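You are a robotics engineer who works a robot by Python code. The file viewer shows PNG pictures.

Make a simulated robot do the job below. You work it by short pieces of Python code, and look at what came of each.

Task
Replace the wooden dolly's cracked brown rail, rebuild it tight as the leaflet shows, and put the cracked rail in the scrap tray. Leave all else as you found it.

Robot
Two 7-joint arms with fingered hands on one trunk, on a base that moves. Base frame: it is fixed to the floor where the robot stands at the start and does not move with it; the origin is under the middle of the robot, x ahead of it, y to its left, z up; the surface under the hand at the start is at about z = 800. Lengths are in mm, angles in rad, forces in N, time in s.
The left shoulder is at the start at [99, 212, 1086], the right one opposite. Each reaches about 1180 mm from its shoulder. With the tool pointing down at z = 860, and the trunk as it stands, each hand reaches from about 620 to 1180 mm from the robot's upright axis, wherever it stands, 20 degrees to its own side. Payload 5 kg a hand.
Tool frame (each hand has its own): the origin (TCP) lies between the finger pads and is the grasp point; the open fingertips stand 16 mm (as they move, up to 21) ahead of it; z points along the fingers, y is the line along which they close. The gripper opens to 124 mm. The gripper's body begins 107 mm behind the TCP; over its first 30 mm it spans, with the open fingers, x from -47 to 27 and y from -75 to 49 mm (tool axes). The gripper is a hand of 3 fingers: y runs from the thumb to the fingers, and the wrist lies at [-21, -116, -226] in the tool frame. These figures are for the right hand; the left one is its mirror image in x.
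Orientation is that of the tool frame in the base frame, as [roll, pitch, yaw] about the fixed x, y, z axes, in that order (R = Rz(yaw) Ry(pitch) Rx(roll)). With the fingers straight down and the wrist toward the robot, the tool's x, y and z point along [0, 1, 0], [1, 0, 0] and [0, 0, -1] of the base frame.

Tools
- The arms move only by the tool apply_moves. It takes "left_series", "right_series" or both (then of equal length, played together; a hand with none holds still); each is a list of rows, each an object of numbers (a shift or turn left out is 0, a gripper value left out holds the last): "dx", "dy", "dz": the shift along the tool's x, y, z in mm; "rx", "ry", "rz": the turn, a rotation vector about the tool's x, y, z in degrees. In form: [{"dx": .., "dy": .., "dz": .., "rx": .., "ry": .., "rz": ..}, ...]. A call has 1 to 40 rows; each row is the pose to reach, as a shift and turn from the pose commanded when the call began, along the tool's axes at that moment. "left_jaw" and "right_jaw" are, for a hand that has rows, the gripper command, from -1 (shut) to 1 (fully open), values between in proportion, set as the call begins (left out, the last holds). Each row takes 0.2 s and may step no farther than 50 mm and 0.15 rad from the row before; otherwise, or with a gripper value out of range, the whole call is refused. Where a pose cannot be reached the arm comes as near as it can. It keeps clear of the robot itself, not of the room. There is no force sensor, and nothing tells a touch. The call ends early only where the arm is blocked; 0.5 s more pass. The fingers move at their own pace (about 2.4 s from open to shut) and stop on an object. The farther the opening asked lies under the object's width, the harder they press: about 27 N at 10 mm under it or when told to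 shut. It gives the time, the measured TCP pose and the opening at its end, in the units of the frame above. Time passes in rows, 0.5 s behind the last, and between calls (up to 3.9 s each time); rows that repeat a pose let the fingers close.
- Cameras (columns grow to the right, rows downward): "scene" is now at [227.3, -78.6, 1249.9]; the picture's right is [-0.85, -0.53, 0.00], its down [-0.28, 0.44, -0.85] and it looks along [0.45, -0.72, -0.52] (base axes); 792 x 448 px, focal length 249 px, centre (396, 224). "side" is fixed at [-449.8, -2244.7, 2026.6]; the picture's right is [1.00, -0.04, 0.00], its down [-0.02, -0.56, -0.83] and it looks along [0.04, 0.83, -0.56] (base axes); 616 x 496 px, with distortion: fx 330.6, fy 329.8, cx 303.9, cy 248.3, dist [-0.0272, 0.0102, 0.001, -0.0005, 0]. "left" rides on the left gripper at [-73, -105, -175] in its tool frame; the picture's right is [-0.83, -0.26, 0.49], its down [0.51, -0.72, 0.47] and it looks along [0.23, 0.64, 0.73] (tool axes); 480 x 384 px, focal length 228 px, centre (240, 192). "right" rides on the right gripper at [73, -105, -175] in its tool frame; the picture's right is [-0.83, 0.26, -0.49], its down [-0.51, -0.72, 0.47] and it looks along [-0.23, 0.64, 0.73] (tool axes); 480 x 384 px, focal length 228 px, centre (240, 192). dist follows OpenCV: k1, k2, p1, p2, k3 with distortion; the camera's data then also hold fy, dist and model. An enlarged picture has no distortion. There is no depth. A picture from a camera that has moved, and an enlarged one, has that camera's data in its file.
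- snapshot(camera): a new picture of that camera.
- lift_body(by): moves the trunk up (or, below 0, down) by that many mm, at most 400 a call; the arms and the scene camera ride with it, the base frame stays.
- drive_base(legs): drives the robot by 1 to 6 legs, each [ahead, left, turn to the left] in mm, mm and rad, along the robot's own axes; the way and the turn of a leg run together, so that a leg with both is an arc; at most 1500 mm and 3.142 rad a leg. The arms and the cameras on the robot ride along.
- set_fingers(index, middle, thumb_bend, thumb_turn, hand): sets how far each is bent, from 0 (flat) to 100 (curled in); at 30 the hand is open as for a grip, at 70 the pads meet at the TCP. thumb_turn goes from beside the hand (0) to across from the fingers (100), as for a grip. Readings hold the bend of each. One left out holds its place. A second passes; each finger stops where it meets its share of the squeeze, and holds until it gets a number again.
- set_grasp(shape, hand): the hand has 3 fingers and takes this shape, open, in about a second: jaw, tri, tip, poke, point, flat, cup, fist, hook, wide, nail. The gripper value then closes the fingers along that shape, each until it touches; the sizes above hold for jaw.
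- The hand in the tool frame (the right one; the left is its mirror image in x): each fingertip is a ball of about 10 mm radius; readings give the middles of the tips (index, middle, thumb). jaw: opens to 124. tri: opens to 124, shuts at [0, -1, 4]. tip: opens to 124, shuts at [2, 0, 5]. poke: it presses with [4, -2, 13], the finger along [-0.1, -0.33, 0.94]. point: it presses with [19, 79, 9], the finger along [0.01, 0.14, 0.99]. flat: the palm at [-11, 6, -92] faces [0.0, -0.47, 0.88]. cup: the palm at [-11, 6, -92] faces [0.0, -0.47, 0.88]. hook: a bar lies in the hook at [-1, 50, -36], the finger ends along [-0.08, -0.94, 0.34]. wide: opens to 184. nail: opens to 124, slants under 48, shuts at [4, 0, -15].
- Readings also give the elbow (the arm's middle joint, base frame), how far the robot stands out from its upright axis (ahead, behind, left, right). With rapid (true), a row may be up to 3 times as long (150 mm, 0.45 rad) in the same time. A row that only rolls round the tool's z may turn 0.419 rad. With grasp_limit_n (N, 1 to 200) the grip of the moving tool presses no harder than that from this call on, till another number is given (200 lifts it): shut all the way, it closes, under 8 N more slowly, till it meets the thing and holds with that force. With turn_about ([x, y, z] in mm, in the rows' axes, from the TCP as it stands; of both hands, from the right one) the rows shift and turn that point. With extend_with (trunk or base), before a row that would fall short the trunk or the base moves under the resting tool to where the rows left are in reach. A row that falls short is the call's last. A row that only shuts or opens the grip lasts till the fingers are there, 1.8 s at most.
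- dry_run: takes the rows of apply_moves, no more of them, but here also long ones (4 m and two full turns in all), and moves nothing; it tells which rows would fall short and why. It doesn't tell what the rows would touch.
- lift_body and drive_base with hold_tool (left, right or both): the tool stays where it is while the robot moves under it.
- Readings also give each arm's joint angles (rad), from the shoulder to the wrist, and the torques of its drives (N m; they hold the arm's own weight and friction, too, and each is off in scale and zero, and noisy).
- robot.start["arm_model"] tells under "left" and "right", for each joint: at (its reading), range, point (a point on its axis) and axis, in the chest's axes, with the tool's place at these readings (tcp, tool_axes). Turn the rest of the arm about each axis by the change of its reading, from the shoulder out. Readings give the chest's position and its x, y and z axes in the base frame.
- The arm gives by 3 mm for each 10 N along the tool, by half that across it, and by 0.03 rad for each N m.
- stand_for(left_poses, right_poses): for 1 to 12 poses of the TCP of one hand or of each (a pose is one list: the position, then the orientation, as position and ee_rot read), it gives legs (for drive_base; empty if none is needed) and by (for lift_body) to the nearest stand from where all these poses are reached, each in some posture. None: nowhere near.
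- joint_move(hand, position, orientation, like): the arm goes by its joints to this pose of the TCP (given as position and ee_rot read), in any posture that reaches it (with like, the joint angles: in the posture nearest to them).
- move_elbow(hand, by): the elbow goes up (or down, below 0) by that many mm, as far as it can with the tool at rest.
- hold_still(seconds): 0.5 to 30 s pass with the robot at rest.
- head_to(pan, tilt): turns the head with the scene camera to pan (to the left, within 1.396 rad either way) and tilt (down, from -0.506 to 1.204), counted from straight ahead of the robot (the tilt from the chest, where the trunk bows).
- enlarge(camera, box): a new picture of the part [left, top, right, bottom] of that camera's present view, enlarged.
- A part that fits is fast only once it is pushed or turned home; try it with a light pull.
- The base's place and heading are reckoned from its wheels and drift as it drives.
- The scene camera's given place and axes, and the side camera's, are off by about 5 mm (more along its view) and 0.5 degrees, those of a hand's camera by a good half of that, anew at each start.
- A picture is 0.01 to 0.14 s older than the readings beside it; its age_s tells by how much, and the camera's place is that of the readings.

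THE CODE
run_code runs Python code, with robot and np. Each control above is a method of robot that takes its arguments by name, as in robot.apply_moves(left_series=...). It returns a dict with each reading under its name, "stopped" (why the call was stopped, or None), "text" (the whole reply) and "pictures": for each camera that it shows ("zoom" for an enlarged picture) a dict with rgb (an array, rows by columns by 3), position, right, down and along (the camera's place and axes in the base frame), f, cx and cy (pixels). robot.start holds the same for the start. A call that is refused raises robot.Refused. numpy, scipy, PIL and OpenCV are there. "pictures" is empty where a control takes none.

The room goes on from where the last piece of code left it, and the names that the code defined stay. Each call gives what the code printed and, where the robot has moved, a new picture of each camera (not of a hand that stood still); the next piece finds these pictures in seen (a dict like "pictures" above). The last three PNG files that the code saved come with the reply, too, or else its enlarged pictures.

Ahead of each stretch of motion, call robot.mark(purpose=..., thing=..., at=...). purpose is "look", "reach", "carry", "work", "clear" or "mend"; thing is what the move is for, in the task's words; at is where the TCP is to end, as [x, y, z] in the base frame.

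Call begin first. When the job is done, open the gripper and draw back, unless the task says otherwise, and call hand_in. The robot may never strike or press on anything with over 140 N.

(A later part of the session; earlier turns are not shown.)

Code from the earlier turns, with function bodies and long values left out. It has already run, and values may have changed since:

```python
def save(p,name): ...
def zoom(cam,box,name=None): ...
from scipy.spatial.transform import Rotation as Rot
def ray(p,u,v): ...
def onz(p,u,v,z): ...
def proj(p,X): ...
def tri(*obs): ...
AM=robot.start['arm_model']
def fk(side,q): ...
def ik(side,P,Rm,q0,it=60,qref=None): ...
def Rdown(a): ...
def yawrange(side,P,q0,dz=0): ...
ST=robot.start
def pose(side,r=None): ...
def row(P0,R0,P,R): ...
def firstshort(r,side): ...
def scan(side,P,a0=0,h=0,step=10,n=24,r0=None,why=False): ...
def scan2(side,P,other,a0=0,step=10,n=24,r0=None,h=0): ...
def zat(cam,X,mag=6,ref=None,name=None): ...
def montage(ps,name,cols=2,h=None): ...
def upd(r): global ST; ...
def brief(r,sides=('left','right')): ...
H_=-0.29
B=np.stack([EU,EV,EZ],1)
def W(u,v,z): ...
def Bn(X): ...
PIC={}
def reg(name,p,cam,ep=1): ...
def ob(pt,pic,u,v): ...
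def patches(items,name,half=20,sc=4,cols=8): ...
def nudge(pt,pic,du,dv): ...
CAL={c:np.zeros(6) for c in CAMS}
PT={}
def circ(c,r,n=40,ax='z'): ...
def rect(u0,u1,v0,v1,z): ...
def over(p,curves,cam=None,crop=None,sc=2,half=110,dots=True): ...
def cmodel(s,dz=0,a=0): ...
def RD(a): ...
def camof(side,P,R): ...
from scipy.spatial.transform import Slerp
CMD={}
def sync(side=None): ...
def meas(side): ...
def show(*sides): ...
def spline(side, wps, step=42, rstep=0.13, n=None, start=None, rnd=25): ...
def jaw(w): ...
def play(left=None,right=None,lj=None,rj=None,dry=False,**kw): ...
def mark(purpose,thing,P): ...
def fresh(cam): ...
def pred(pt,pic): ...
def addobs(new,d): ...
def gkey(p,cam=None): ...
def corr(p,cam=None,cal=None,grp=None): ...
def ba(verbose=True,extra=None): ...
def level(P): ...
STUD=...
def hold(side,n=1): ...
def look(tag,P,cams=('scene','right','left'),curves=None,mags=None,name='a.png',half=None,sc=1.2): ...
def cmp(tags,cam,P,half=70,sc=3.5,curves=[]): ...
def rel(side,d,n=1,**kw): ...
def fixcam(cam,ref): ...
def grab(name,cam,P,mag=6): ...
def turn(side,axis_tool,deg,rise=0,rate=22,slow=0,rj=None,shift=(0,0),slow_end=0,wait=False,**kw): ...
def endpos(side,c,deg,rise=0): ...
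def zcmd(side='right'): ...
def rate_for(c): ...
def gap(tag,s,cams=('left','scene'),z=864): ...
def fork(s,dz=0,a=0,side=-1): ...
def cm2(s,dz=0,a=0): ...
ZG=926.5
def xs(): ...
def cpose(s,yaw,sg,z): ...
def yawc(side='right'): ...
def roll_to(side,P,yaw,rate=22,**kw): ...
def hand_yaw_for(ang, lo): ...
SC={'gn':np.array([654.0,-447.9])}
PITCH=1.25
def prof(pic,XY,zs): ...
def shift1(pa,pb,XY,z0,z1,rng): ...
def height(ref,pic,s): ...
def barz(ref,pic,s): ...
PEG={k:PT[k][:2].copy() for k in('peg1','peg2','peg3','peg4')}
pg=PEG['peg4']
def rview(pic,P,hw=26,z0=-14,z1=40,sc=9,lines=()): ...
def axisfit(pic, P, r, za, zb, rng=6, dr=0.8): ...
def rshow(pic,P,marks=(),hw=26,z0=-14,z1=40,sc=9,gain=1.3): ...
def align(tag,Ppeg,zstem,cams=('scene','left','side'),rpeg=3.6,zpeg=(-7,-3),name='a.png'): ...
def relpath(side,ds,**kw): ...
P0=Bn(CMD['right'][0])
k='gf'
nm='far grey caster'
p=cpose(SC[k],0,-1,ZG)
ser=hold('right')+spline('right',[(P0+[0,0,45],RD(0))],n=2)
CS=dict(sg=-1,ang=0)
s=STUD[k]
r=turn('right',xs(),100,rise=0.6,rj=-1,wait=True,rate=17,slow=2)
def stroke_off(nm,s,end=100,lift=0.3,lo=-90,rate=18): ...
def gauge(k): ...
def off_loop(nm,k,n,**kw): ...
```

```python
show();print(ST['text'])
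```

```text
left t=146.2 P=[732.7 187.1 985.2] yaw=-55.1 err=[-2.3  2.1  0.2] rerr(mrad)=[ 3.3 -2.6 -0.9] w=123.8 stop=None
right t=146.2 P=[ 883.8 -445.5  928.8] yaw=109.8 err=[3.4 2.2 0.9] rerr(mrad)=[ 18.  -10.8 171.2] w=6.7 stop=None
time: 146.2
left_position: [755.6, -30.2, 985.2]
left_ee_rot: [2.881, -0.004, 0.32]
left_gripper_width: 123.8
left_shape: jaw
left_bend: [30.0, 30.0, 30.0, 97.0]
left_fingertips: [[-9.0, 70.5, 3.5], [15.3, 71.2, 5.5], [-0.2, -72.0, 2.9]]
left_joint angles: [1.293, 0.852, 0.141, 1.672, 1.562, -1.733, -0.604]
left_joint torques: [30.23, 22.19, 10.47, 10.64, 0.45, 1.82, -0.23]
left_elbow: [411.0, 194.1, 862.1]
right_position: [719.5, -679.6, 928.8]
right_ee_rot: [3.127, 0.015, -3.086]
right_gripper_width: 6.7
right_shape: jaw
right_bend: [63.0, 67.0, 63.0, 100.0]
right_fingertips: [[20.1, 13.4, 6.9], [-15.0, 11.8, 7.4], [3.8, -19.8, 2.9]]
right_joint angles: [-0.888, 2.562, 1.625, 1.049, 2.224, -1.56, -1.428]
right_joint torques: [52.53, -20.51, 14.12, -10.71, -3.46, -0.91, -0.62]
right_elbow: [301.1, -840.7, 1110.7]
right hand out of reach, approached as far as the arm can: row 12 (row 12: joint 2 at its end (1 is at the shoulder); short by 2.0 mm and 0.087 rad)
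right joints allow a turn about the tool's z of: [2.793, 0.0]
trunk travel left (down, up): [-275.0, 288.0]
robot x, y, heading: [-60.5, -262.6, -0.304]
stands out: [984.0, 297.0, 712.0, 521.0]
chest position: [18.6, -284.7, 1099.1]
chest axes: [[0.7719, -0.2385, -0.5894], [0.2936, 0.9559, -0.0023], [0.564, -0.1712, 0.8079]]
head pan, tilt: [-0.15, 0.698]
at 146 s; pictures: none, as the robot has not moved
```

```python
def short(r): return [(k,v) for k,v in r.items() if 'out of reach' in k or 'fall short' in k]
def chest(): return np.array(ST['chest position']),np.array(ST['chest axes']).T
def margin(side,q):
    lo,hi=np.array(AM[side]['range']).T;return np.minimum(q-lo,hi-q)
def ikw(side,Pb,R,q0,it=80):
    cp,ca=chest();return ik(side,ca.T@(W(*Pb)-cp),ca.T@R,q0,it)
def elbow(side,q):
    cp,ca=chest();return Bn(ca@fk(side,q)[3][3]+cp)
rng=np.random.default_rng(0)
def best_post(side,Pb,R,branch,n=40):
    lo,hi=np.array(AM[side]['range']).T;out=[]
    for i in range(n):
        q0=lo+(hi-lo)*rng.random(7);q0[5]=-abs(q0[5]);q0[1]=(0.2+1.2*rng.random()) if branch==0 else (1.8+0.7*rng.random())
        q,ok=ikw(side,Pb,R,q0,40)
        if ok and q[5]<0 and (q[1]>1.57)==bool(branch): out.append((margin(side,q).min(),q))
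    return max(out,key=lambda t:t[0]) if out else None
np.set_printoptions(precision=2)
for kk in('gf','rf','rn','gn'):
    for br in(0,1):
        print(kk,'branch',br)
        for a in(-90,0,100):
            b=best_post('right',[*STUD[kk],928],RD(a),br,25)
            print('   ',a,None if b is None else (round(b[0],2),b[1],elbow('right',b[1]).round()))
np.set_printoptions(precision=1)
```

```text
gf branch 0
    -90 (np.float64(0.1), array([ 2.51,  0.42, -1.93,  1.38,  1.47, -1.9 ,  2.41]), array([ 546., -646., 1213.]))
    0 (np.float64(0.58), array([ 2.04,  0.77, -1.22,  1.74,  0.99, -1.43,  0.9 ]), array([ 475., -792., 1043.]))
    100 (np.float64(0.57), array([ 2.33,  0.65, -1.66,  1.17,  2.29, -1.4 , -1.28]), array([ 512., -742., 1137.]))
gf branch 1
    -90 None
    0 (np.float64(0.1), array([-0.35,  2.47,  0.88,  1.74,  1.37, -0.86,  1.15]), array([ 449., -758., 1287.]))
    100 (np.float64(0.07), array([-0.8 ,  2.5 ,  1.46,  1.17,  2.3 , -1.39, -1.29]), array([ 512., -742., 1141.]))
rf branch 0
    -90 (np.float64(0.07), array([ 2.62, -0.33, -2.4 ,  0.79,  2.12, -1.76,  2.37]), array([ 532., -304., 1245.]))
    0 (np.float64(0.57), array([ 2.27,  0.23, -1.52,  1.48,  1.02, -1.44,  1.27]), array([ 586., -557., 1122.]))
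    100 (np.float64(0.59), array([ 2.24,  0.19, -1.49,  1.01,  2.08, -1.28, -0.98]), array([ 590., -536., 1111.]))
rf branch 1
    -90 None
    0 None
    100 None
rn branch 0
    -90 (np.float64(0.04), array([ 2.75, -0.09, -2.03,  1.57,  2.06, -1.77,  2.97]), array([ 527., -409., 1321.]))
    0 (np.float64(0.31), array([ 2.29,  0.3 , -1.51,  2.04,  1.05, -1.7 ,  1.69]), array([ 578., -590., 1134.]))
    100 (np.float64(0.62), array([ 1.94,  0.37, -1.1 ,  1.79,  1.65, -1.38, -0.4 ]), array([ 559., -625.,  984.]))
rn branch 1
    -90 None
    0 None
    100 None
gn branch 0
    -90 (np.float64(0.06), array([ 2.64,  0.63, -1.94,  2.04,  1.67, -1.95,  2.86]), array([ 484., -738., 1250.]))
    0 (np.float64(0.18), array([ 1.88,  0.99, -1.03,  2.33,  1.01, -1.66,  1.17]), array([ 391., -864., 1016.]))
    100 (np.float64(0.6), array([ 2.1 ,  1.02, -1.3 ,  1.91,  2.07, -1.34, -0.88]), array([ 391., -870., 1069.]))
gn branch 1
    -90 (np.float64(0.06), array([-0.49,  2.51,  1.19,  2.04,  1.68, -1.94,  2.86]), array([ 483., -737., 1253.]))
    0 (np.float64(0.18), array([-0.73,  2.09,  1.5 ,  2.33,  1.11, -1.4 ,  1.32]), array([ 372., -880., 1143.]))
    100 (np.float64(0.44), array([-0.65,  2.12,  1.34,  1.91,  2.26, -1.15, -1.01]), array([ 381., -871., 1162.]))
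at 146 s; pictures: none, as the robot has not moved
```

```python
def tcpw(side,q):
    cp,ca=chest();p,R,_,_=fk(side,q);return Bn(ca@p+cp),B.T@ca@R
def dev(side,qa,qb):
    T=np.array([tcpw(side,qa+(qb-qa)*t)[0] for t in np.linspace(0,1,25)]);a,b=T[0],T[-1]
    t=np.clip((T-a)@(b-a)/max((b-a)@(b-a),1),0,1);return np.linalg.norm(T-a-np.outer(t,b-a),axis=1).max(),T[:,2].min(),T
qn=np.array(ST['right_joint angles']);print(tcpw('right',qn)[0],meas('right')[0])
def follow(side,q,wps,n=8):
    P0,R0=tcpw(side,q);R0=B@R0
    for P,R in wps:
        sl=Slerp([0,1],Rot.from_matrix([R0,R]))
        for t in np.linspace(0,1,n+1)[1:]: q,ok=ikw(side,P0+(np.array(P)-P0)*t,sl([t])[0].as_matrix(),q)
        P0,R0=np.array(P,float),R
    return q,ok
np.set_printoptions(precision=2)
tb={a:best_post('right',[876,-450,985],RD(a),0,25)[1] for a in(-73,0,107)}
for P,a in[((880,-447,975),110),((750,-550,1000),60),((650,-650,1000),60),((600,-700,1000),30),((550,-750,1000),0),((550,-750,1000),60)]:
    qa,ok=follow('right',qn,[(P,RD(a))]);print(P,a,ok,qa,[ (aa,np.round(dev('right',qa,qb)[:2]).tolist()) for aa,qb in tb.items()])
print(tb)
np.set_printoptions(precision=1)
```

```text
[ 883.4 -444.3  929.1] [ 883.8 -445.5  928.8]
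(880, -447, 975) 110 False [-0.87  2.55  1.71  1.05  2.17 -1.63 -1.36] [(-73, [680.0, 775.0]), (0, [664.0, 849.0]), (107, [729.0, 798.0])]
(750, -550, 1000) 60 True [-0.69  2.02  1.54  1.77  1.98 -1.14 -0.43] [(-73, [357.0, 778.0]), (0, [330.0, 859.0]), (107, [433.0, 804.0])]
(650, -650, 1000) 60 True [-0.7   1.74  1.6   1.92  2.03 -1.24 -0.54] [(-73, [218.0, 784.0]), (0, [184.0, 854.0]), (107, [285.0, 799.0])]
(600, -700, 1000) 30 True [-0.62  1.54  1.58  2.12  1.74 -1.21  0.01] [(-73, [203.0, 792.0]), (0, [144.0, 865.0]), (107, [226.0, 797.0])]
(550, -750, 1000) 0 True [-0.56  1.39  1.59  2.27  1.46 -1.35  0.53] [(-73, [196.0, 798.0]), (0, [129.0, 873.0]), (107, [215.0, 796.0])]
(550, -750, 1000) 60 True [-0.71  1.48  1.67  1.98  2.1  -1.38 -0.7 ] [(-73, [212.0, 786.0]), (0, [158.0, 842.0]), (107, [228.0, 787.0])]
{-73: array([ 2.54,  0.49, -1.83,  1.47,  1.34, -1.88,  2.13]), 0: array([ 2.33,  0.79, -1.49,  1.71,  1.17, -1.34,  0.95]), 107: array([ 2.09,  0.53, -1.01,  1.07,  1.88, -1.79, -1.23])}
at 146 s; pictures: none, as the robot has not moved
```

```python
def after(r,sides):
    sh=short(r)
    if r['stopped'] or sh:
        print('!! STOPPED/SHORT',r['stopped'],sh)
        for s_ in sides: sync(s_)
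        r['bad']=True
    else: r['bad']=False
    return r
def play(left=None,right=None,lj=None,rj=None,dry=False,**kw):
    ser={'left':left,'right':right};n=max(len(v) for v in ser.values() if v);args=dict(kw)
    for s_,v in ser.items():
        if v:
            v=list(v)+[v[-1]]*(n-len(v));args[s_+'_series']=[row(*CMD[s_],P,R) for P,R in v]
    d=robot.dry_run(**{k_:v for k_,v in args.items() if k_.endswith('series')})
    if dry: print(n,'rows:',d['text'][:400]);return d
    if short(d): raise RuntimeError(str(short(d)))
    if lj is not None: args['left_jaw']=lj
    if rj is not None: args['right_jaw']=rj
    r=upd(robot.apply_moves(**args))
    for s_,v in ser.items():
        if v: CMD[s_]=v[-1]
    return after(r,[s_ for s_,v in ser.items() if v])
sync('right');P0=Bn(CMD['right'][0]);R0=CMD['right'][1]
ser=hold('right')+spline('right',[(P0+[-4,0,42],R0),((740,-580,1015),RD(70)),((590,-700,1030),RD(35))])
mark('mend','arm posture for the far grey caster',(590,-700,1030))
r=play(right=ser,rj=jaw(70));show('right');print(r['right_joint angles'],Bn(r['right_elbow']))
look('f3',[*s,895],cams=('scene','left','side'),curves=cm2(s,1.5,105))
```

```text
right t=151.2 P=[ 591.2 -708.6 1035.1] yaw=34.8 err=[ 1.2 -8.6  5.1] rerr(mrad)=[-14.    4.4  -2.7] w=69.9 stop=None
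[-0.522, 1.555, 1.569, 2.075, 1.824, -1.304, -0.091] [ 134.2 -960.4 1099.7]
at 151 s; pictures: scene, right, left, side, a.png
```

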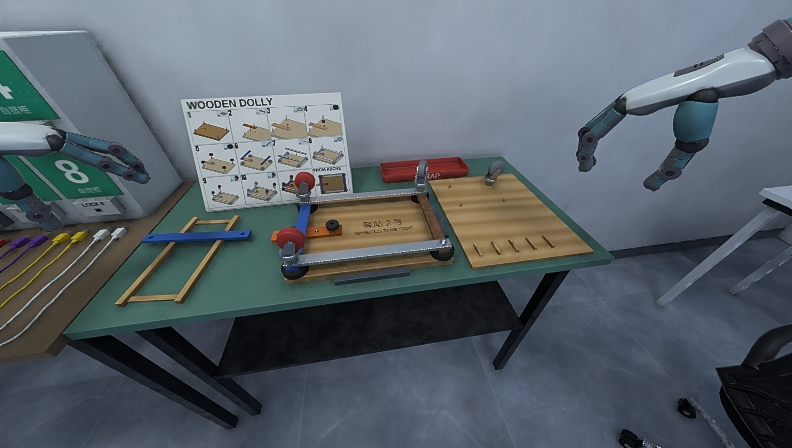

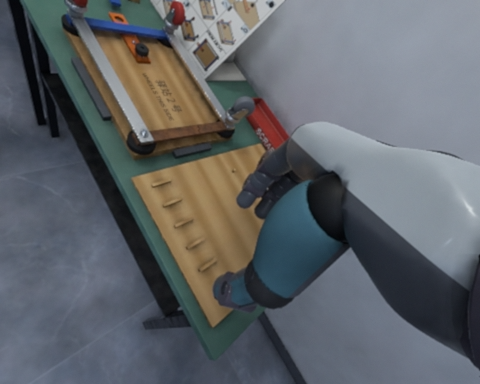

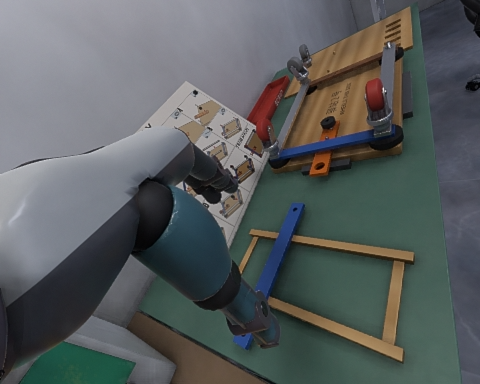

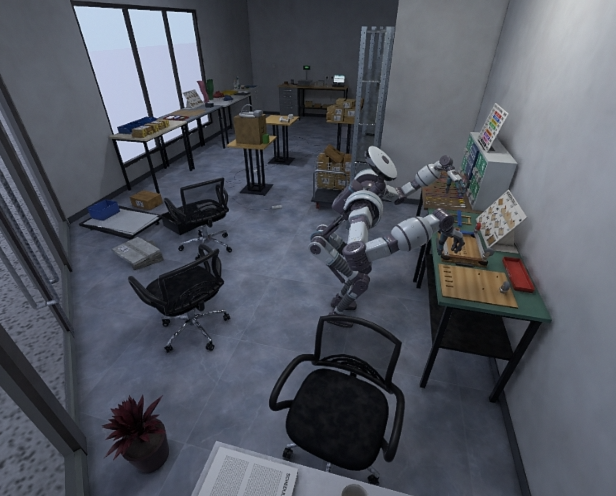

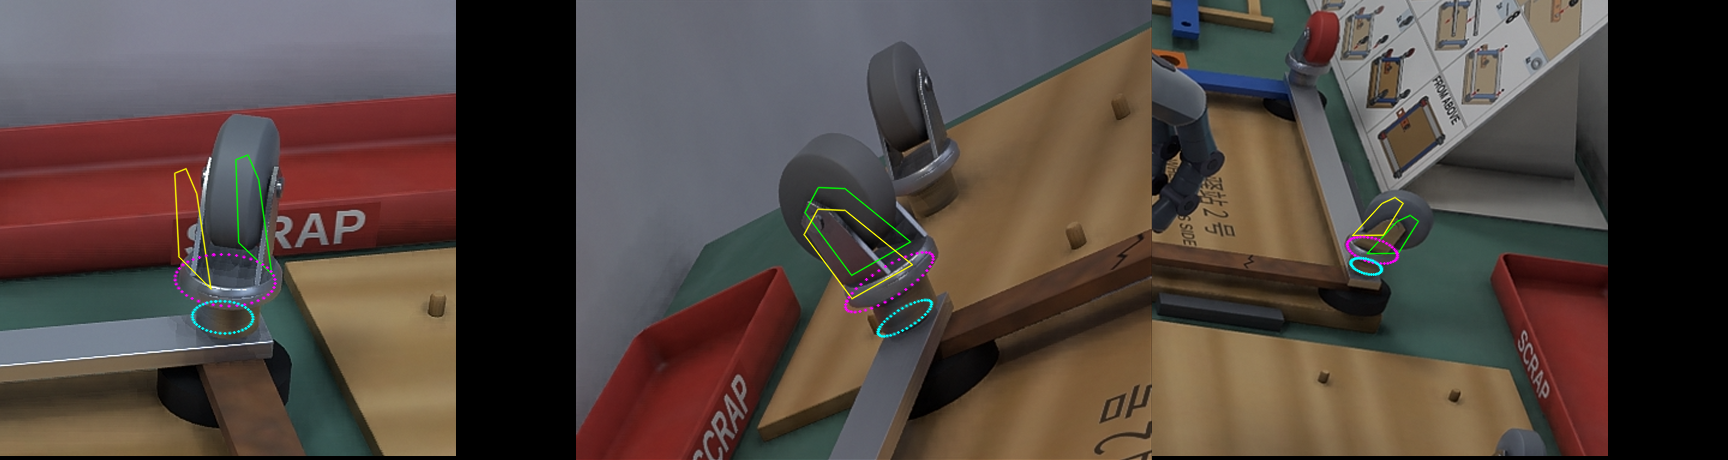

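```python
np.set_printoptions(precision=2)
qn=np.array(ST['right_joint angles']);cands={}
for P,a in[((640,-660,1030),30),((680,-620,1030),20),((720,-590,1030),10),((780,-540,1030),0),((830,-490,1030),0)]:
    q0=qn.copy();q0[0]=2.3;q0[2]=-1.4;q0[1]=1.2
    q,ok=ikw('right',P,RD(a),q0,100);d=dev('right',qn,q);cands[P]=(a,q)
    print(P,a,ok,q,round(d[0]),round(d[1]),elbow('right',q).round())
np.set_printoptions(precision=1)
```

```text
(640, -660, 1030) 30 True [ 2.36  1.46 -1.35  2.07  1.71 -1.25  0.11] 15 1018 [ 194. -955. 1109.]
(680, -620, 1030) 20 True [ 2.38  1.35 -1.38  2.07  1.54 -1.27  0.4 ] 34 1002 [ 248. -942. 1119.]
(720, -590, 1030) 10 True [ 2.4   1.23 -1.42  2.04  1.4  -1.32  0.66] 54 983 [ 300. -922. 1131.]
(780, -540, 1030) 0 True [ 2.42  1.04 -1.47  1.94  1.27 -1.39  0.9 ] 89 951 [ 375. -880. 1149.]
(830, -490, 1030) 0 True [ 2.42  0.9  -1.5   1.82  1.25 -1.38  0.93] 119 926 [ 429. -837. 1160.]
at 151 s; pictures: none, as the robot has not moved
```

```python
P=(690,-612,1030);a=18
q0=qn.copy();q0[0]=2.3;q0[2]=-1.4;q0[1]=1.2
q,ok=ikw('right',P,RD(a),q0,100)
mark('mend','arm posture for the far grey caster',P)
r=upd(robot.joint_move(hand='right',position=W(*P).tolist(),orientation=Rot.from_matrix(RD(a)).as_euler('xyz').tolist(),like=q.tolist()))
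CMD['right']=(W(*P),RD(a));show('right');print(r['right_joint angles'],Bn(r['right_elbow']),short(r))
```

```text
right t=161.1 P=[ 689.  -613.4 1029.3] yaw=18.2 err=[-1.  -1.4 -0.7] rerr(mrad)=[3.6 1.8 3. ] w=69.9 stop=None
[2.292, 1.311, -1.288, 2.059, 1.496, -1.3, 0.452] [ 265.  -936.  1111.6] []
at 161 s; pictures: scene, right, side
```

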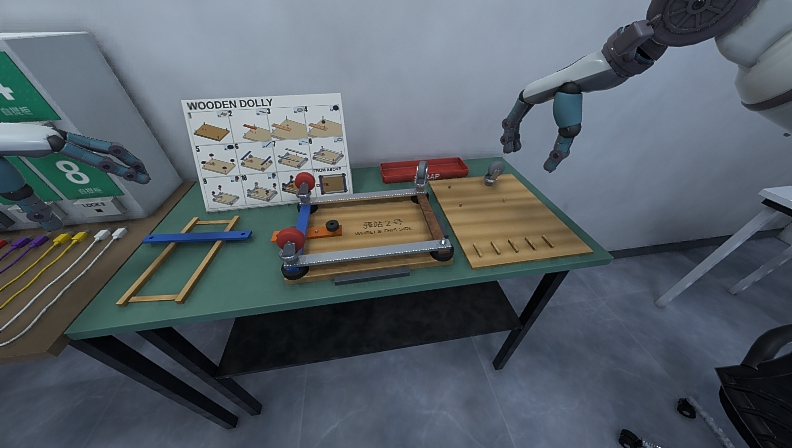

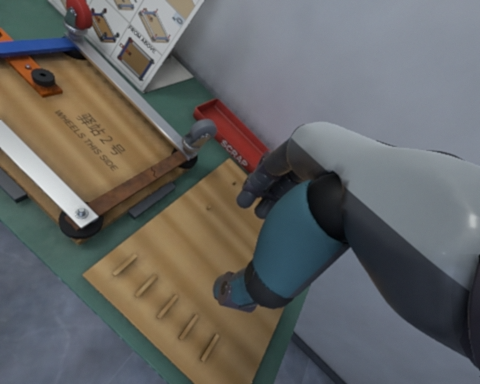

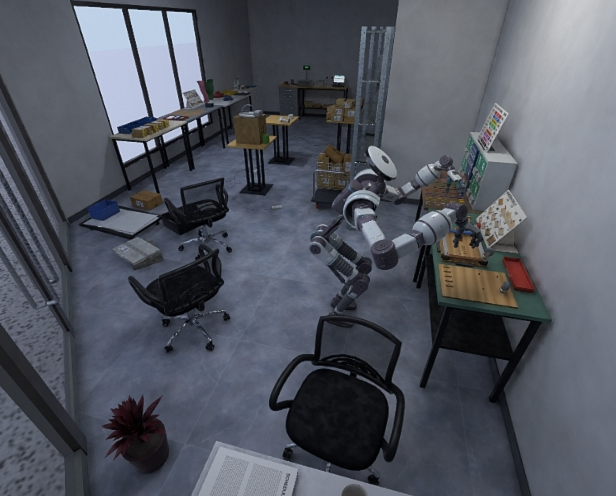

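```python
STUD0={k_:v.copy() for k_,v in STUD.items()}
def collar(pic,s,dz=0): return axisfit(pic,[*s,873+dz],19.6,872+dz,875+dz,rng=6,dr=0.5)
for kk,dz in(('gf',1.4),('rn',0),('rf',0)):
    A=[];b=[]
    for c,ref in(('scene','ref_'+kk+'_scene'),('left','ref_'+kk+'_left'),('side','0si_'+kk)):
        grab('m_'+kk+'_'+c,c,[*STUD0[kk],880]);c1,r1,e=collar('m_'+kk+'_'+c,STUD0[kk],dz);c0,r0,_=collar(ref,STUD0[kk]);print(kk,c,round(c0,2),round(c1,2),round(r0,1),round(r1,1),e.round(2).tolist())
        A.append(e);b.append(c1-c0)
    print(kk,np.linalg.lstsq(np.array(A),np.array(b),rcond=None)[0].round(2).tolist())
for c in('scene','left'):
    grab('m_gn_'+c,c,[*STUD0['gn'],860]);print('gn',c,[np.round(axisfit(n,[*STUD0['gn'],858],3.9,857,861,rng=5,dr=.4)[:2],2).tolist() for n in('w_gn_'+c,'m_gn_'+c)])
    grab('m_peg_'+c,c,[*PEG['peg1'],819]);print('peg1',c,np.round(axisfit('m_peg_'+c,[*PEG['peg1'],819],3.3,812,816,rng=4,dr=.4)[:2],2).tolist())
grab('m_gf_right','right',[*STUD0['gf'],890],5)
s=STUD0['gf']+[-0.5,-1.8]
montage([over('m_gf_'+c,cm2(s,1.4,70),crop=[*s,890],half=130,sc=2) for c in('scene','left','right')],'a.png',3)
for kk in('gf','rf','rn','gn'): print(kk,scan('right',W(*STUD0[kk],928),h=np.degrees(H_),r0=ST,why=True))
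```

```text
gf scene -0.1 2.0 20.0 20.0 [-0.27, -0.96]
gf left -0.5 1.7 19.8 19.8 [-0.93, -0.37]
gf side -0.3 -1.6 19.7 19.5 [0.94, -0.34]
gf [-1.86, -1.59]
rn scene 2.1 2.5 20.0 20.0 [0.39, -0.92]
rn left -0.7 -0.9 19.9 19.9 [-0.99, -0.16]
rn side 5.8 1.7 19.1 19.8 [0.98, -0.2]
rn [-1.8, -0.24]
rf scene -0.3 1.4 19.9 19.9 [0.25, -0.97]
rf left -0.7 0.2 20.0 19.6 [-0.81, -0.59]
rf side 2.7 1.0 19.1 19.5 [0.96, -0.3]
rf [-1.22, -1.27]
gn scene [[-0.75, 3.5], [0.7, 4.0]]
peg1 scene [-0.3, 3.4]
gn left [[-2.1, 4.2], [0.9, 3.7]]
peg1 left [-0.7, 3.4]
gf [-160, ' joint 3, 7 at its end (1 is at the shoulder)', 200, ' joint 3, 7 at its end (1 is at the shoulder)']
rf [-120, ' joint 2, 6 at its end (1 is at the shoulder)', 150, ' the arm is stretched']
rn [-130, ' joint 1, 7 at its end (1 is at the shoulder)', 200, ' joint 1, 7 at its end (1 is at the shoulder)']
gn [-120, ' joint 1, 7 at its end (1 is at the shoulder)', 200, ' joint 1, 7 at its end (1 is at the shoulder)']
at 161 s; pictures: scene, side, a.png
```

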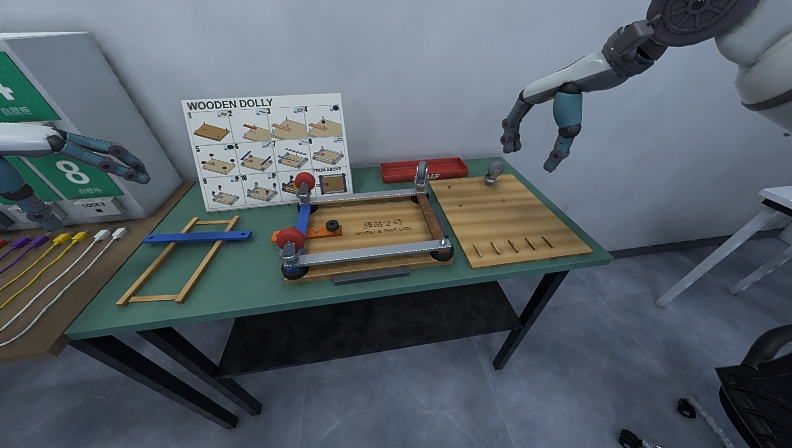

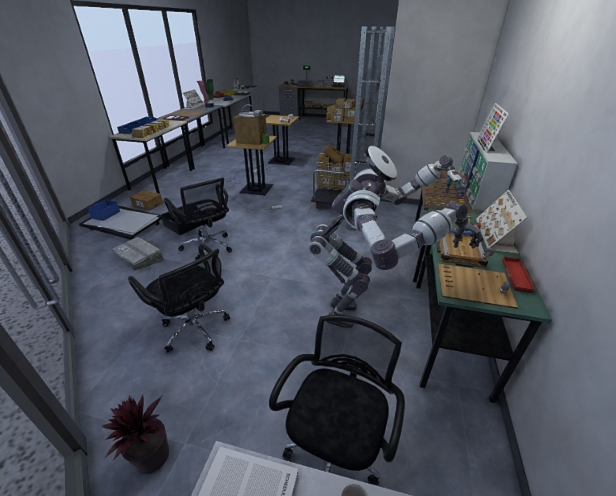

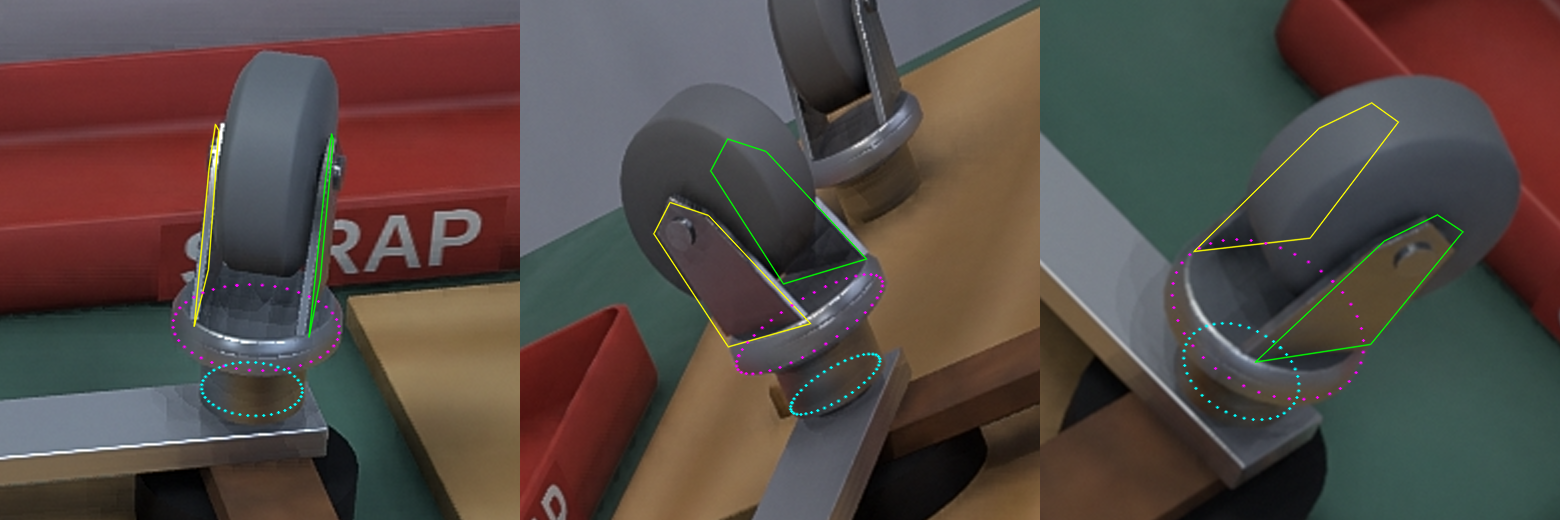

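```python
STUD={'gn':np.array([652.0,-448.7]),'gf':np.array([871.9,-450.0]),'rn':np.array([654.7,-128.7]),'rf':np.array([874.5,-130.2])}
SC={k_:v+[0.4,-0.1] for k_,v in STUD.items()}
def turn(side,axis_tool,deg,rise=0,rate=22,slow=0,rj=None,shift=(0,0),slow_end=0,wait=False,**kw):
    P0,R0=CMD[side];A=abs(deg);steps=[5.,min(rate,9.)][:slow] if slow else [rate*0.55]
    tail=[rate*0.6,rate*0.3] if not slow_end else [min(rate,8.)]+[5.]*slow_end
    rest=A-sum(steps)-sum(tail)
    if rest<=0: n=max(2,int(np.ceil(A/6)));steps=[A/n]*n
    else: n=int(np.ceil(rest/rate));steps=steps+[rest/n]*n+tail
    an=np.cumsum(steps)*np.sign(deg);c=np.array([axis_tool[0],axis_tool[1],0.])
    sh=R0.T@W(shift[0],shift[1],0)
    def ps(a):
        Rr=Rot.from_rotvec([0,0,np.radians(-a)]).as_matrix();return (P0+R0@(c+np.array([sh[0],sh[1],-rise])*a/deg-Rr@c),R0@Rr)
    rows=[dict(dx=float(sh[0]*a/deg),dy=float(sh[1]*a/deg),dz=float(-rise*a/deg),rz=float(-a)) for a in an]
    d=robot.dry_run(**{side+'_series':[row(P0,R0,*ps(a)) for a in an]})
    if short(d): raise RuntimeError(str(short(d)))
    if wait: rows=[dict(dx=0.)]+rows
    args={side+'_series':rows,'turn_about':c.tolist(),**kw}
    if rj is not None: args[side+'_jaw']=rj
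    r=upd(robot.apply_moves(**args));CMD[side]=ps(deg)
    return after(r,[side])
def grip_turn(nm,end,lift=0.3,rate=18,slow=0):
    deg=end-yawc();rise=PITCH*deg/360+lift
    mark('work',nm,endpos('right',xs(),deg,rise))
    r=turn('right',xs(),deg,rise=rise,rj=-1,wait=True,rate=max(8.4,min(rate,rate_for(xs()))),slow=slow);CS['ang']+=deg
    f=r['right_fingertips'];P,a,_=meas('right')
    print(f"t={r['time']} ang={CS['ang']:.0f} sg={CS['sg']} yaw={a:.1f} e_end={P-Bn(CMD['right'][0])} tips y={f[0][1]},{f[1][1]},{f[2][1]} q2={r['right_joint angles'][1]} elbow z={r['right_elbow'][2]}");return r
def stroke_off(nm,s,end=105,lift=0.3,lo=-100,rate=18):
    yaw,sg=hand_yaw_for(CS['ang'],lo);p=cpose(s,yaw,sg,ZG-0.5+PITCH*CS['ang']/360)[0]
    mark('reach',nm,p);r=roll_to('right',p,yaw,rj=jaw(70),wait=True);CS['sg']=sg
    if r['bad']: return r
    print('   open err',meas('right')[0]-Bn(CMD['right'][0]),round(meas('right')[1],1),end=' | ')
    return grip_turn(nm,end,lift,rate)
def gauge(k):
    grab('cur_scene','scene',[*STUD[k],880],6);d=STUD[k]-STUD0[k]
    ref=dict(PIC['ref_'+k+'_scene']);q=corr(ref);q['position']=q['position']+W(d[0],d[1],0);q['cam']='none';PIC['tmpref']=q
    h,c=height('tmpref','cur_scene',STUD[k]);return h,c
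CAL['none']=np.zeros(6)
def off_loop(nm,k,n,**kw):
    for i in range(n):
        r=stroke_off(nm,SC[k],**kw)
        if r['bad']: return False
        h,c=gauge(k);ex=PITCH*CS['ang']/360;print('   height %.1f (expected %.1f) match %.2f'%(h,ex,c))
        if abs(h-ex)>1.0 or r['right_gripper_width']>19 or r['right_gripper_width']<9: print('CHECK');return False
    return True
print(gauge('gf'),gauge('rn'),gauge('rf'))
k='gf';s=STUD[k];CS=dict(ang=428,sg=0);yaw,CS['sg']=hand_yaw_for(428,-120);p=cpose(SC[k],yaw,CS['sg'],ZG+1);print(yaw,CS)
mark('reach',nm,p[0])
r=play(right=spline('right',[(p[0]+[-70,-60,75],RD(-60)),(p[0]+[0,0,42],RD(yaw)),p]));show('right');print(r['right_joint angles'])
look('f4',[*s,895],curves=cm2(s,1.4,68))
```

```text
(1.6, np.float64(0.97)) (0.1, np.float64(0.87)) (0.2, np.float64(0.98))
-112 {'ang': 428, 'sg': 1}
right t=165.7 P=[ 884.2 -456.9  926.9] yaw=-111.9 err=[-2.  -1.2 -0.6] rerr(mrad)=[-5.7  3.4  1. ] w=69.9 stop=None
[2.564, 0.293, -2.115, 1.15, 1.766, -1.92, 2.628]
at 166 s; pictures: scene, right, side, a.png
```

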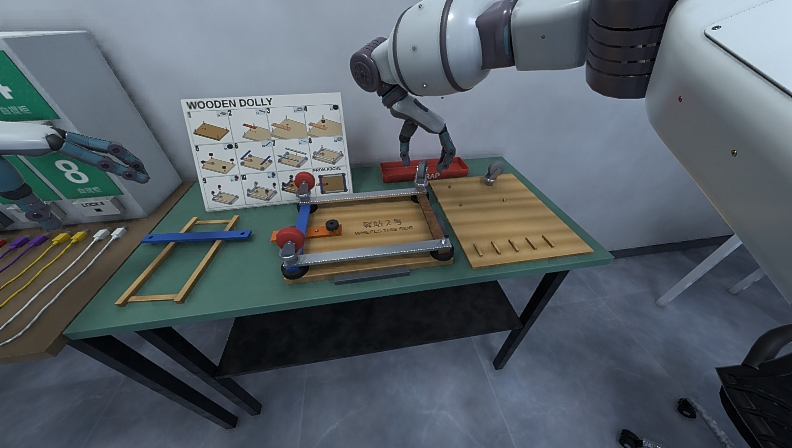

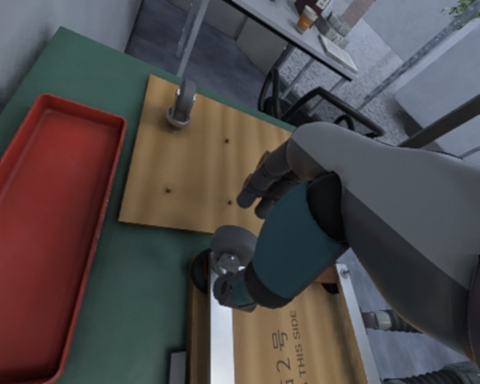

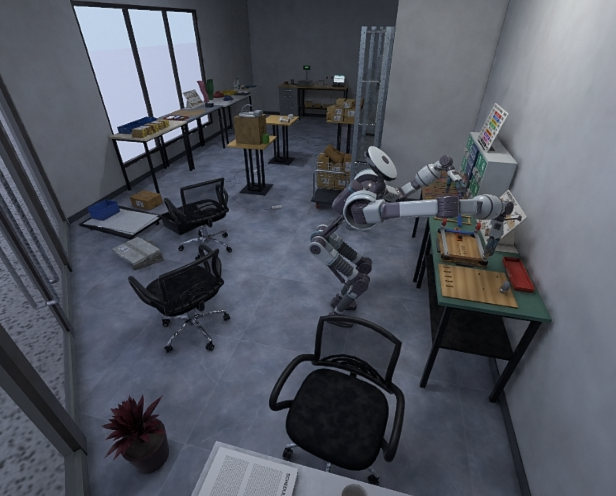

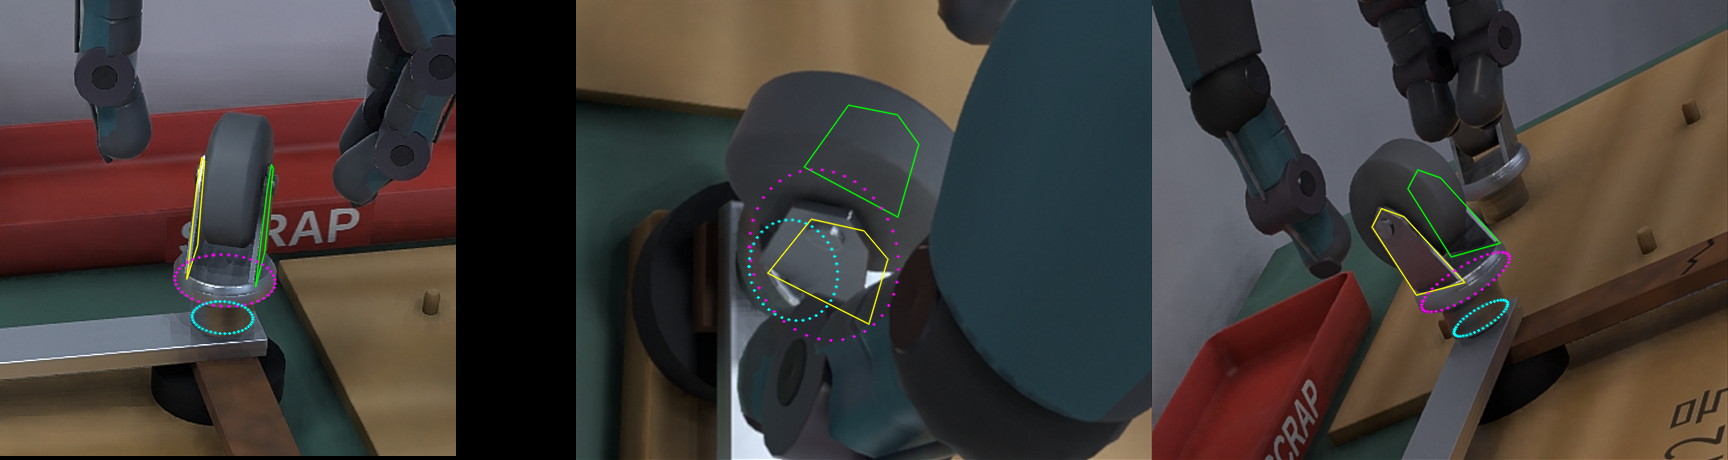

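```python
grab('r4_p1','right',[*PEG['peg1'],819],5);grab('r4_p2','right',[950,-540,815],4);grab('r4_p3','right',[*PEG['peg3'],819],5)
new=[pred(*a) for a in[('peg1','r2_peg'),('peg2','r2_peg'),('peg3','r2_peg'),('peg4','r2_peg'),('pbFR','r2_peg'),('apx_gf','r2_gf'),('riv_gf','r2_gf'),('barF_Rf','r2_gf'),('crackL','r2_cr'),('crackR','r2_cr'),
('crackL','r3_cr'),('crackR','r3_cr'),('pbNL','r3_rid'),('r1a','r3_rid'),('peg1','r4_p1'),('peg2','r4_p2'),('pbFL','r4_p2'),('peg3','r4_p3'),('barN_Rf','t1_right'),('barN_Rf','t4_right'),('barF_Rf','f1_right'),('barF_Rf','a_gf_right'),('crackL','r1_gn'),('peg1','m_peg_left')]]
patches([(a+' '+b,b,u,v) for a,b,u,v in new],'a.png',half=40,sc=2)
```

```text
at 166 s; pictures: a.png
```

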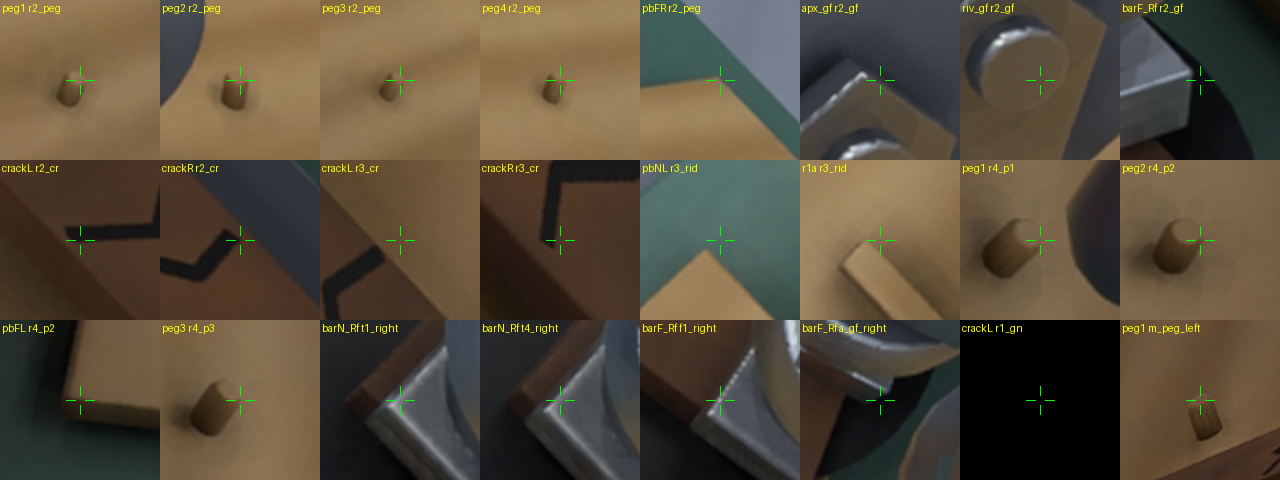

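```python
def addobs(new,d,sc=4):
    for (a,b,u,v),x in zip(new,d):
        if x is not None: ob(a,b,u+(x[0]-80)/sc,v+(x[1]-80)/sc)
PT0={k_:v.copy() for k_,v in PT.items()};CAL0={k_:v.copy() for k_,v in CAL.items()}
addobs(new,[(71,78),(73,79),(72,79),(74,79),(79,78),(66,75),(64,71),(71,73),(66,74),(71,74),(61,92),(69,85),(66,90),(62,83),(63,73),(62,72),None,(63,72),(60,97),(60,100),(66,96),(93,66),None,None],2)
def ba2():
    no=CAL.pop('none');ba(extra=level);CAL['none']=no
ba2()
for k_ in PT:
    if k_[:3] in('apx','bar','peg','blu'): print(k_,PT[k_],PT[k_]-PT0[k_])
```

```text
scene [ 2.6  0.7  0.5  0.4 -3.1  4.3]
left [ 0.9 -3.1  2.9 -1.  -1.4 -0.6]
right [-0.2  0.8 -0.3 -1.9 -1.9  1.4]
side [-0.7 -1.2 -4.7 -1.5 -3.2  1.7]
ep [-2.2 -2.5  0.7]
rms mm 0.4016324081958122
worst [('pbFR', 'r2_peg', [-1.6, 0.6]), ('crackR', '0sc_gn', [-0.3, -1.3]), ('pbFR', '0sc_gf', [1.1, -0.0]), ('pbFL', 'sB', [-0.1, 1.1]), ('blueL', 'lD', [-0.5, 0.8]), ('peg1', 'r2_peg', [0.9, 0.1])]
peg1 [ 834.1 -563.8  818.3] [ 1.2 -1.2 -0.7]
peg2 [ 933.8 -563.6  818.3] [ 1.5 -1.3 -0.8]
peg3 [ 833.8 -698.5  818.1] [ 1.6 -1.5 -0.8]
peg4 [ 933.5 -698.1  818.2] [ 1.6 -1.5 -0.8]
apx_gn [ 641.4 -461.6  915.6] [ 0.8 -2.  -0.6]
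apx_gf [ 861.5 -461.7  915.5] [ 1.1 -1.6 -0.6]
apx_rn [ 641.6 -141.6  915.4] [ 0.3 -1.6 -0.6]
apx_rf [ 861.7 -141.7  915.5] [ 0.8 -1.2 -0.6]
barN_Rf [ 642.8 -465.6  850. ] [ 1.  -2.2 -0.9]
barN_Lf [ 642.8 -113.8  850.1] [ 0.3 -1.5 -0.8]
barF_Rf [ 862.8 -465.5  850. ] [ 1.4 -2.  -0.9]
blueR [797.2  18.8 819.2] [ 0.5 -1.  -0.8]
blueL [820.2 238.1 819.2] [ 0.6 -0.3 -0.9]
barF_Lf [ 863.5 -114.   850.1] [ 0.8 -1.1 -0.8]
at 166 s; pictures: none, as the robot has not moved
```

```python
dS={'gn':[1.0,-2.1],'gf':[1.3,-1.9],'rn':[0.3,-1.55],'rf':[0.8,-1.15]}
for k_ in STUD: STUD[k_]=STUD[k_]+dS[k_];STUD0[k_]=STUD0[k_]+dS[k_]
SC={k_:v.copy() for k_,v in STUD.items()}
PEG={k_:PT[k_][:2].copy() for k_ in('peg1','peg2','peg3','peg4')}
def rebase(side,d): CMD[side]=(CMD[side][0]+W(*d),CMD[side][1])
rebase('right',(-1.4,-1.3,-0.6));ZG=925.8
s=STUD[k];p=cpose(SC[k],-112,1,ZG+1)
mark('reach',nm,p[0]);r=play(right=[(W(*p[0]),p[1])],rj=jaw(40));show('right')
r=grip_turn(nm,105);print(gauge(k),PITCH*CS['ang']/360)
ok=off_loop(nm,k,4)
look('f5',[*s,895],curves=cm2(s,PITCH*CS['ang']/360-0.8,CS['ang']))
```

```text
right t=167.1 P=[ 888.9 -456.8  927.4] yaw=-111.9 err=[1.8 0.7 0.6] rerr(mrad)=[-4.8  3.   1. ] w=40.2 stop=None
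Traceback (most recent call last):
  File "code59", line 10, in <module>
    r=grip_turn(nm,105);print(gauge(k),PITCH*CS['ang']/360)
  File "code56", line 25, in grip_turn
    r=turn('right',xs(),deg,rise=rise,rj=-1,wait=True,rate=max(8.4,min(rate,rate_for(xs()))),slow=slow);CS['ang']+=deg
  File "code56", line 16, in turn
    if short(d): raise RuntimeError(str(short(d)))
                 ^^^^^^^^^^^^^^^^^^^^^^^^^^^^^^^^^
RuntimeError: [('right hand would fall short', 'row 23, 24, 25, 26, 27, 28 (row 23: joint 3, 7 at its end (1 is at the shoulder); short by 3.0 mm and 2.409 rad; another posture of the arm reaches the last pose; with extend_with the robot looks for a place from which the rows are in reach)')]
at 167 s; pictures: scene, right, side
```

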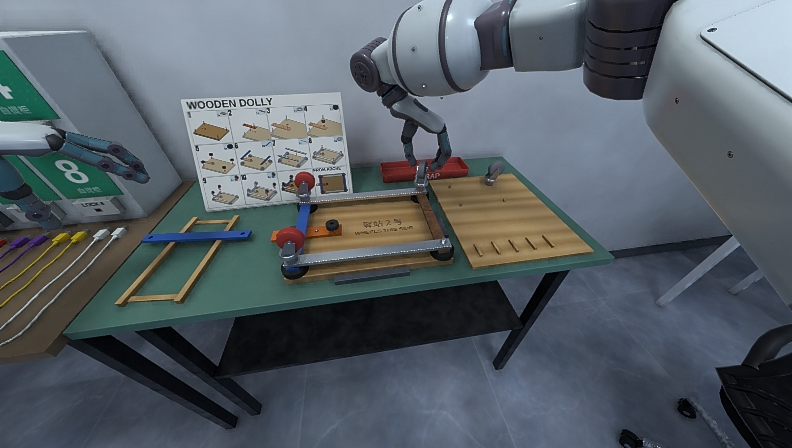

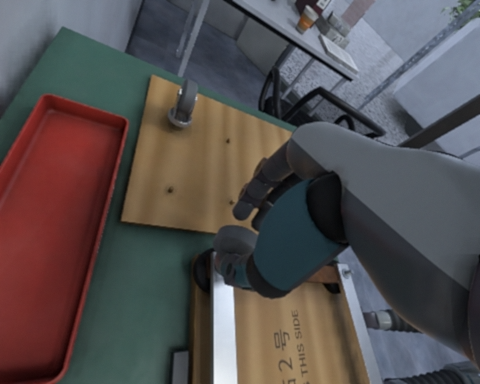

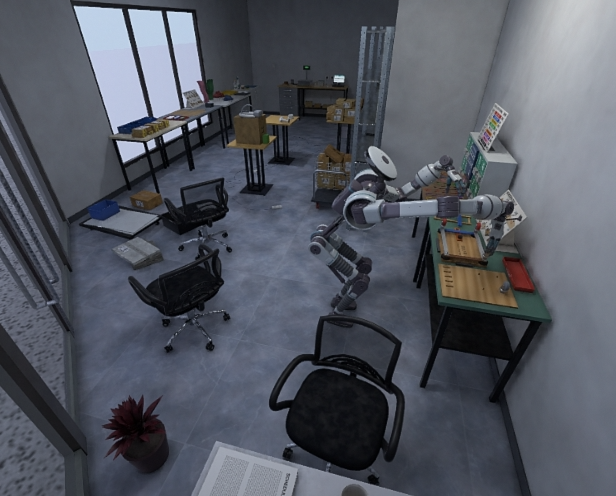

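```python
def turn(side,axis_tool,deg,rise=0,rate=22,slow=0,rj=None,shift=(0,0),slow_end=0,wait=False,**kw):
    P0,R0=CMD[side];A=abs(deg);steps=[5.,min(rate,9.)][:slow] if slow else [rate*0.55]
    tail=[rate*0.6,rate*0.3] if not slow_end else [min(rate,8.)]+[5.]*slow_end
    rest=A-sum(steps)-sum(tail)
    if rest<=0: n=max(2,int(np.ceil(A/6)));steps=[A/n]*n
    else: n=int(np.ceil(rest/rate));steps=steps+[rest/n]*n+tail
    an=np.cumsum(steps)*np.sign(deg);c=np.array([axis_tool[0],axis_tool[1],0.])
    sh=R0.T@W(shift[0],shift[1],0)
    def ps(a):
        Rr=Rot.from_rotvec([0,0,np.radians(-a)]).as_matrix();return (P0+R0@(c+np.array([sh[0],sh[1],-rise])*a/deg-Rr@c),R0@Rr)
    rows=[dict(dx=float(sh[0]*a/deg),dy=float(sh[1]*a/deg),dz=float(-rise*a/deg),rz=float(-a)) for a in an]
    d=robot.dry_run(**{side+'_series':[dict(row(P0,R0,*ps(a)),rx=0.,ry=0.,rz=float(-a)) for a in an]})
    if short(d): raise RuntimeError(str(short(d)))
    if wait: rows=[dict(dx=0.)]+rows
    args={side+'_series':rows,'turn_about':c.tolist(),**kw}
    if rj is not None: args[side+'_jaw']=rj
    r=upd(robot.apply_moves(**args));CMD[side]=ps(deg)
    return after(r,[side])
r=grip_turn(nm,105);print(gauge(k),PITCH*CS['ang']/360)
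ok=(not r['bad']) and off_loop(nm,k,4)
look('f5',[*s,895],curves=cm2(s,PITCH*CS['ang']/360-0.8,CS['ang']))
```

```text
t=174.5 ang=645 sg=1 yaw=105.2 e_end=[-1.2  1.4 -1. ] tips y=17.0,17.2,-16.5 q2=0.66 elbow z=1121.7
(2.4, np.float64(0.97)) 2.2395833333333335
   open err [1.8 1.7 1.3] -75.3 | t=184.5 ang=825 sg=-1 yaw=105.2 e_end=[-0.3  2.5  1. ] tips y=16.4,14.8,-18.0 q2=0.606 elbow z=1117.8
   height 3.1 (expected 2.9) match 0.97
   open err [1.8 2.5 1.2] -75.3 | t=196.4 ang=1005 sg=1 yaw=105.2 e_end=[-0.   2.1  0.7] tips y=17.4,16.7,-17.2 q2=0.66 elbow z=1121.3
   height 3.8 (expected 3.5) match 0.98
   open err [1.  0.7 0.6] -74.9 | t=206.4 ang=1185 sg=-1 yaw=105.1 e_end=[-0.   2.2 -0.3] tips y=16.3,15.5,-17.7 q2=0.607 elbow z=1109.4
   height 4.4 (expected 4.1) match 0.98
   open err [ 2.7  0.8 -0.5] -75.0 | t=218.5 ang=1365 sg=1 yaw=105.0 e_end=[0.1 2.6 1.1] tips y=16.2,16.2,-18.3 q2=0.658 elbow z=1112.8
   height 4.9 (expected 4.7) match 0.98
at 219 s; pictures: scene, right, side, a.png
```

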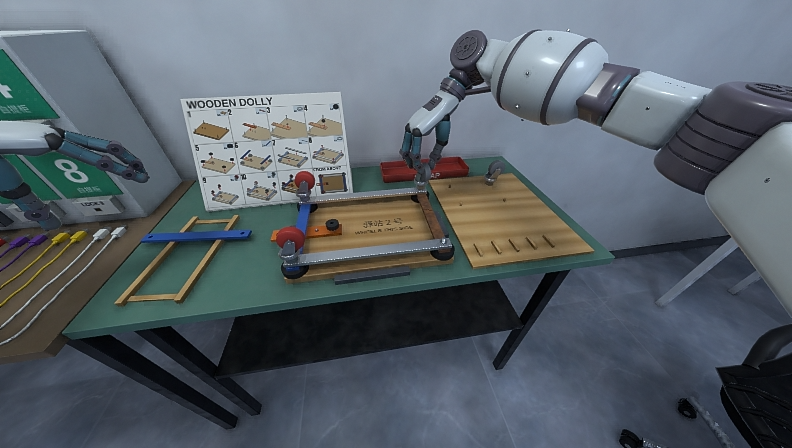

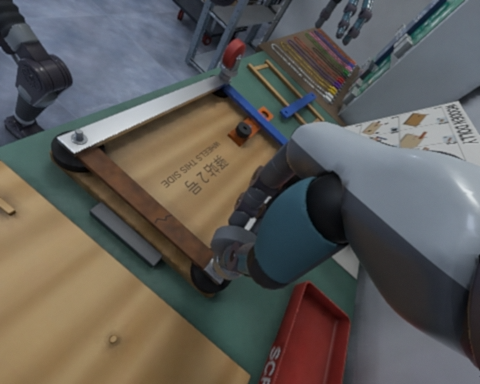

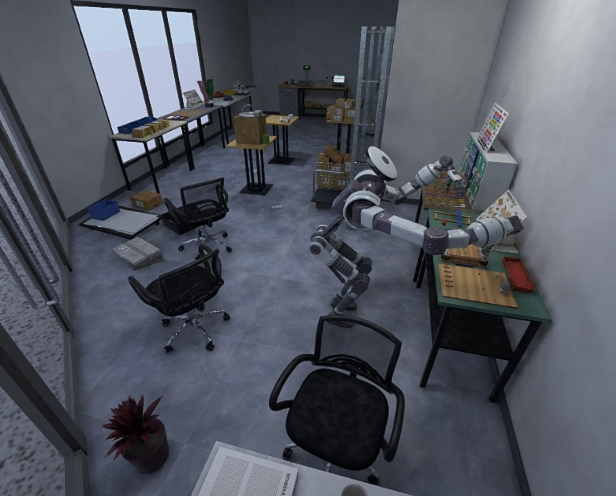

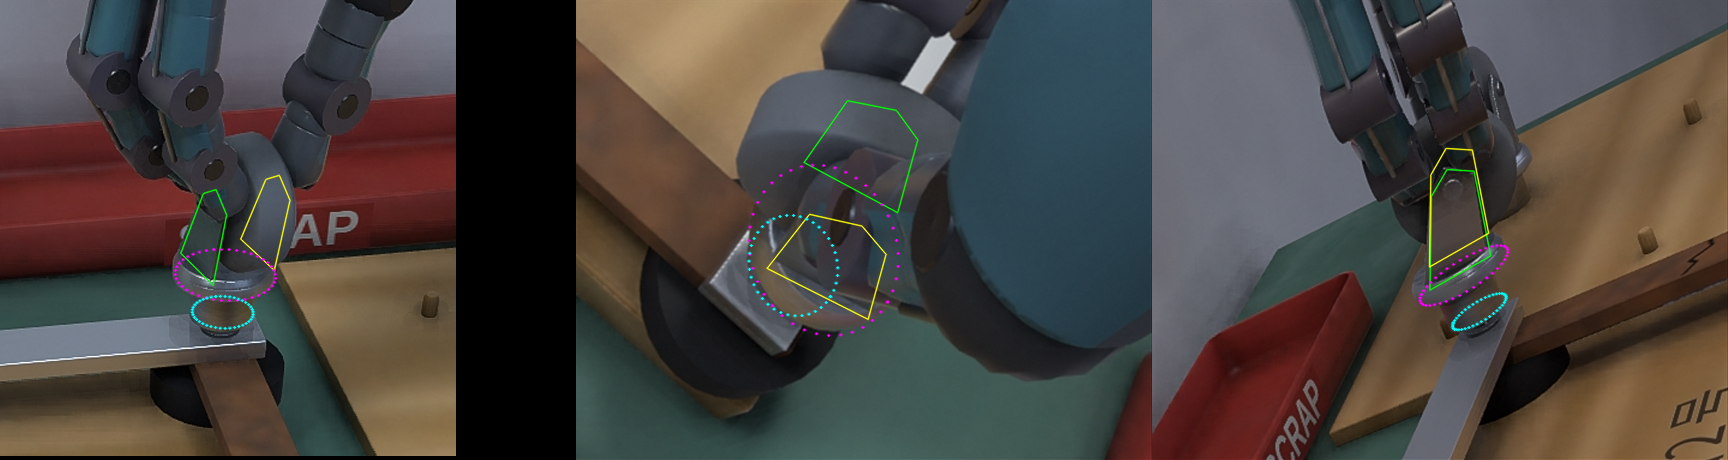

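```python
rebase('right',(0.9,1.4,0.5))
r=stroke_off(nm,SC[k],end=45,lift=2.5);print(gauge(k),PITCH*CS['ang']/360)
montage(gap('f6',s),'b.png',2)
```

```text
open err [ 1.9  0.5 -0.7] -75.0 | t=228.0 ang=1485 sg=-1 yaw=45.0 e_end=[ 0.9  1.6 -0.7] tips y=17.1,15.1,-19.0 q2=0.831 elbow z=1150.2
(6.7, np.float64(0.94)) 5.15625
at 228 s; pictures: scene, right, side, b.png
```

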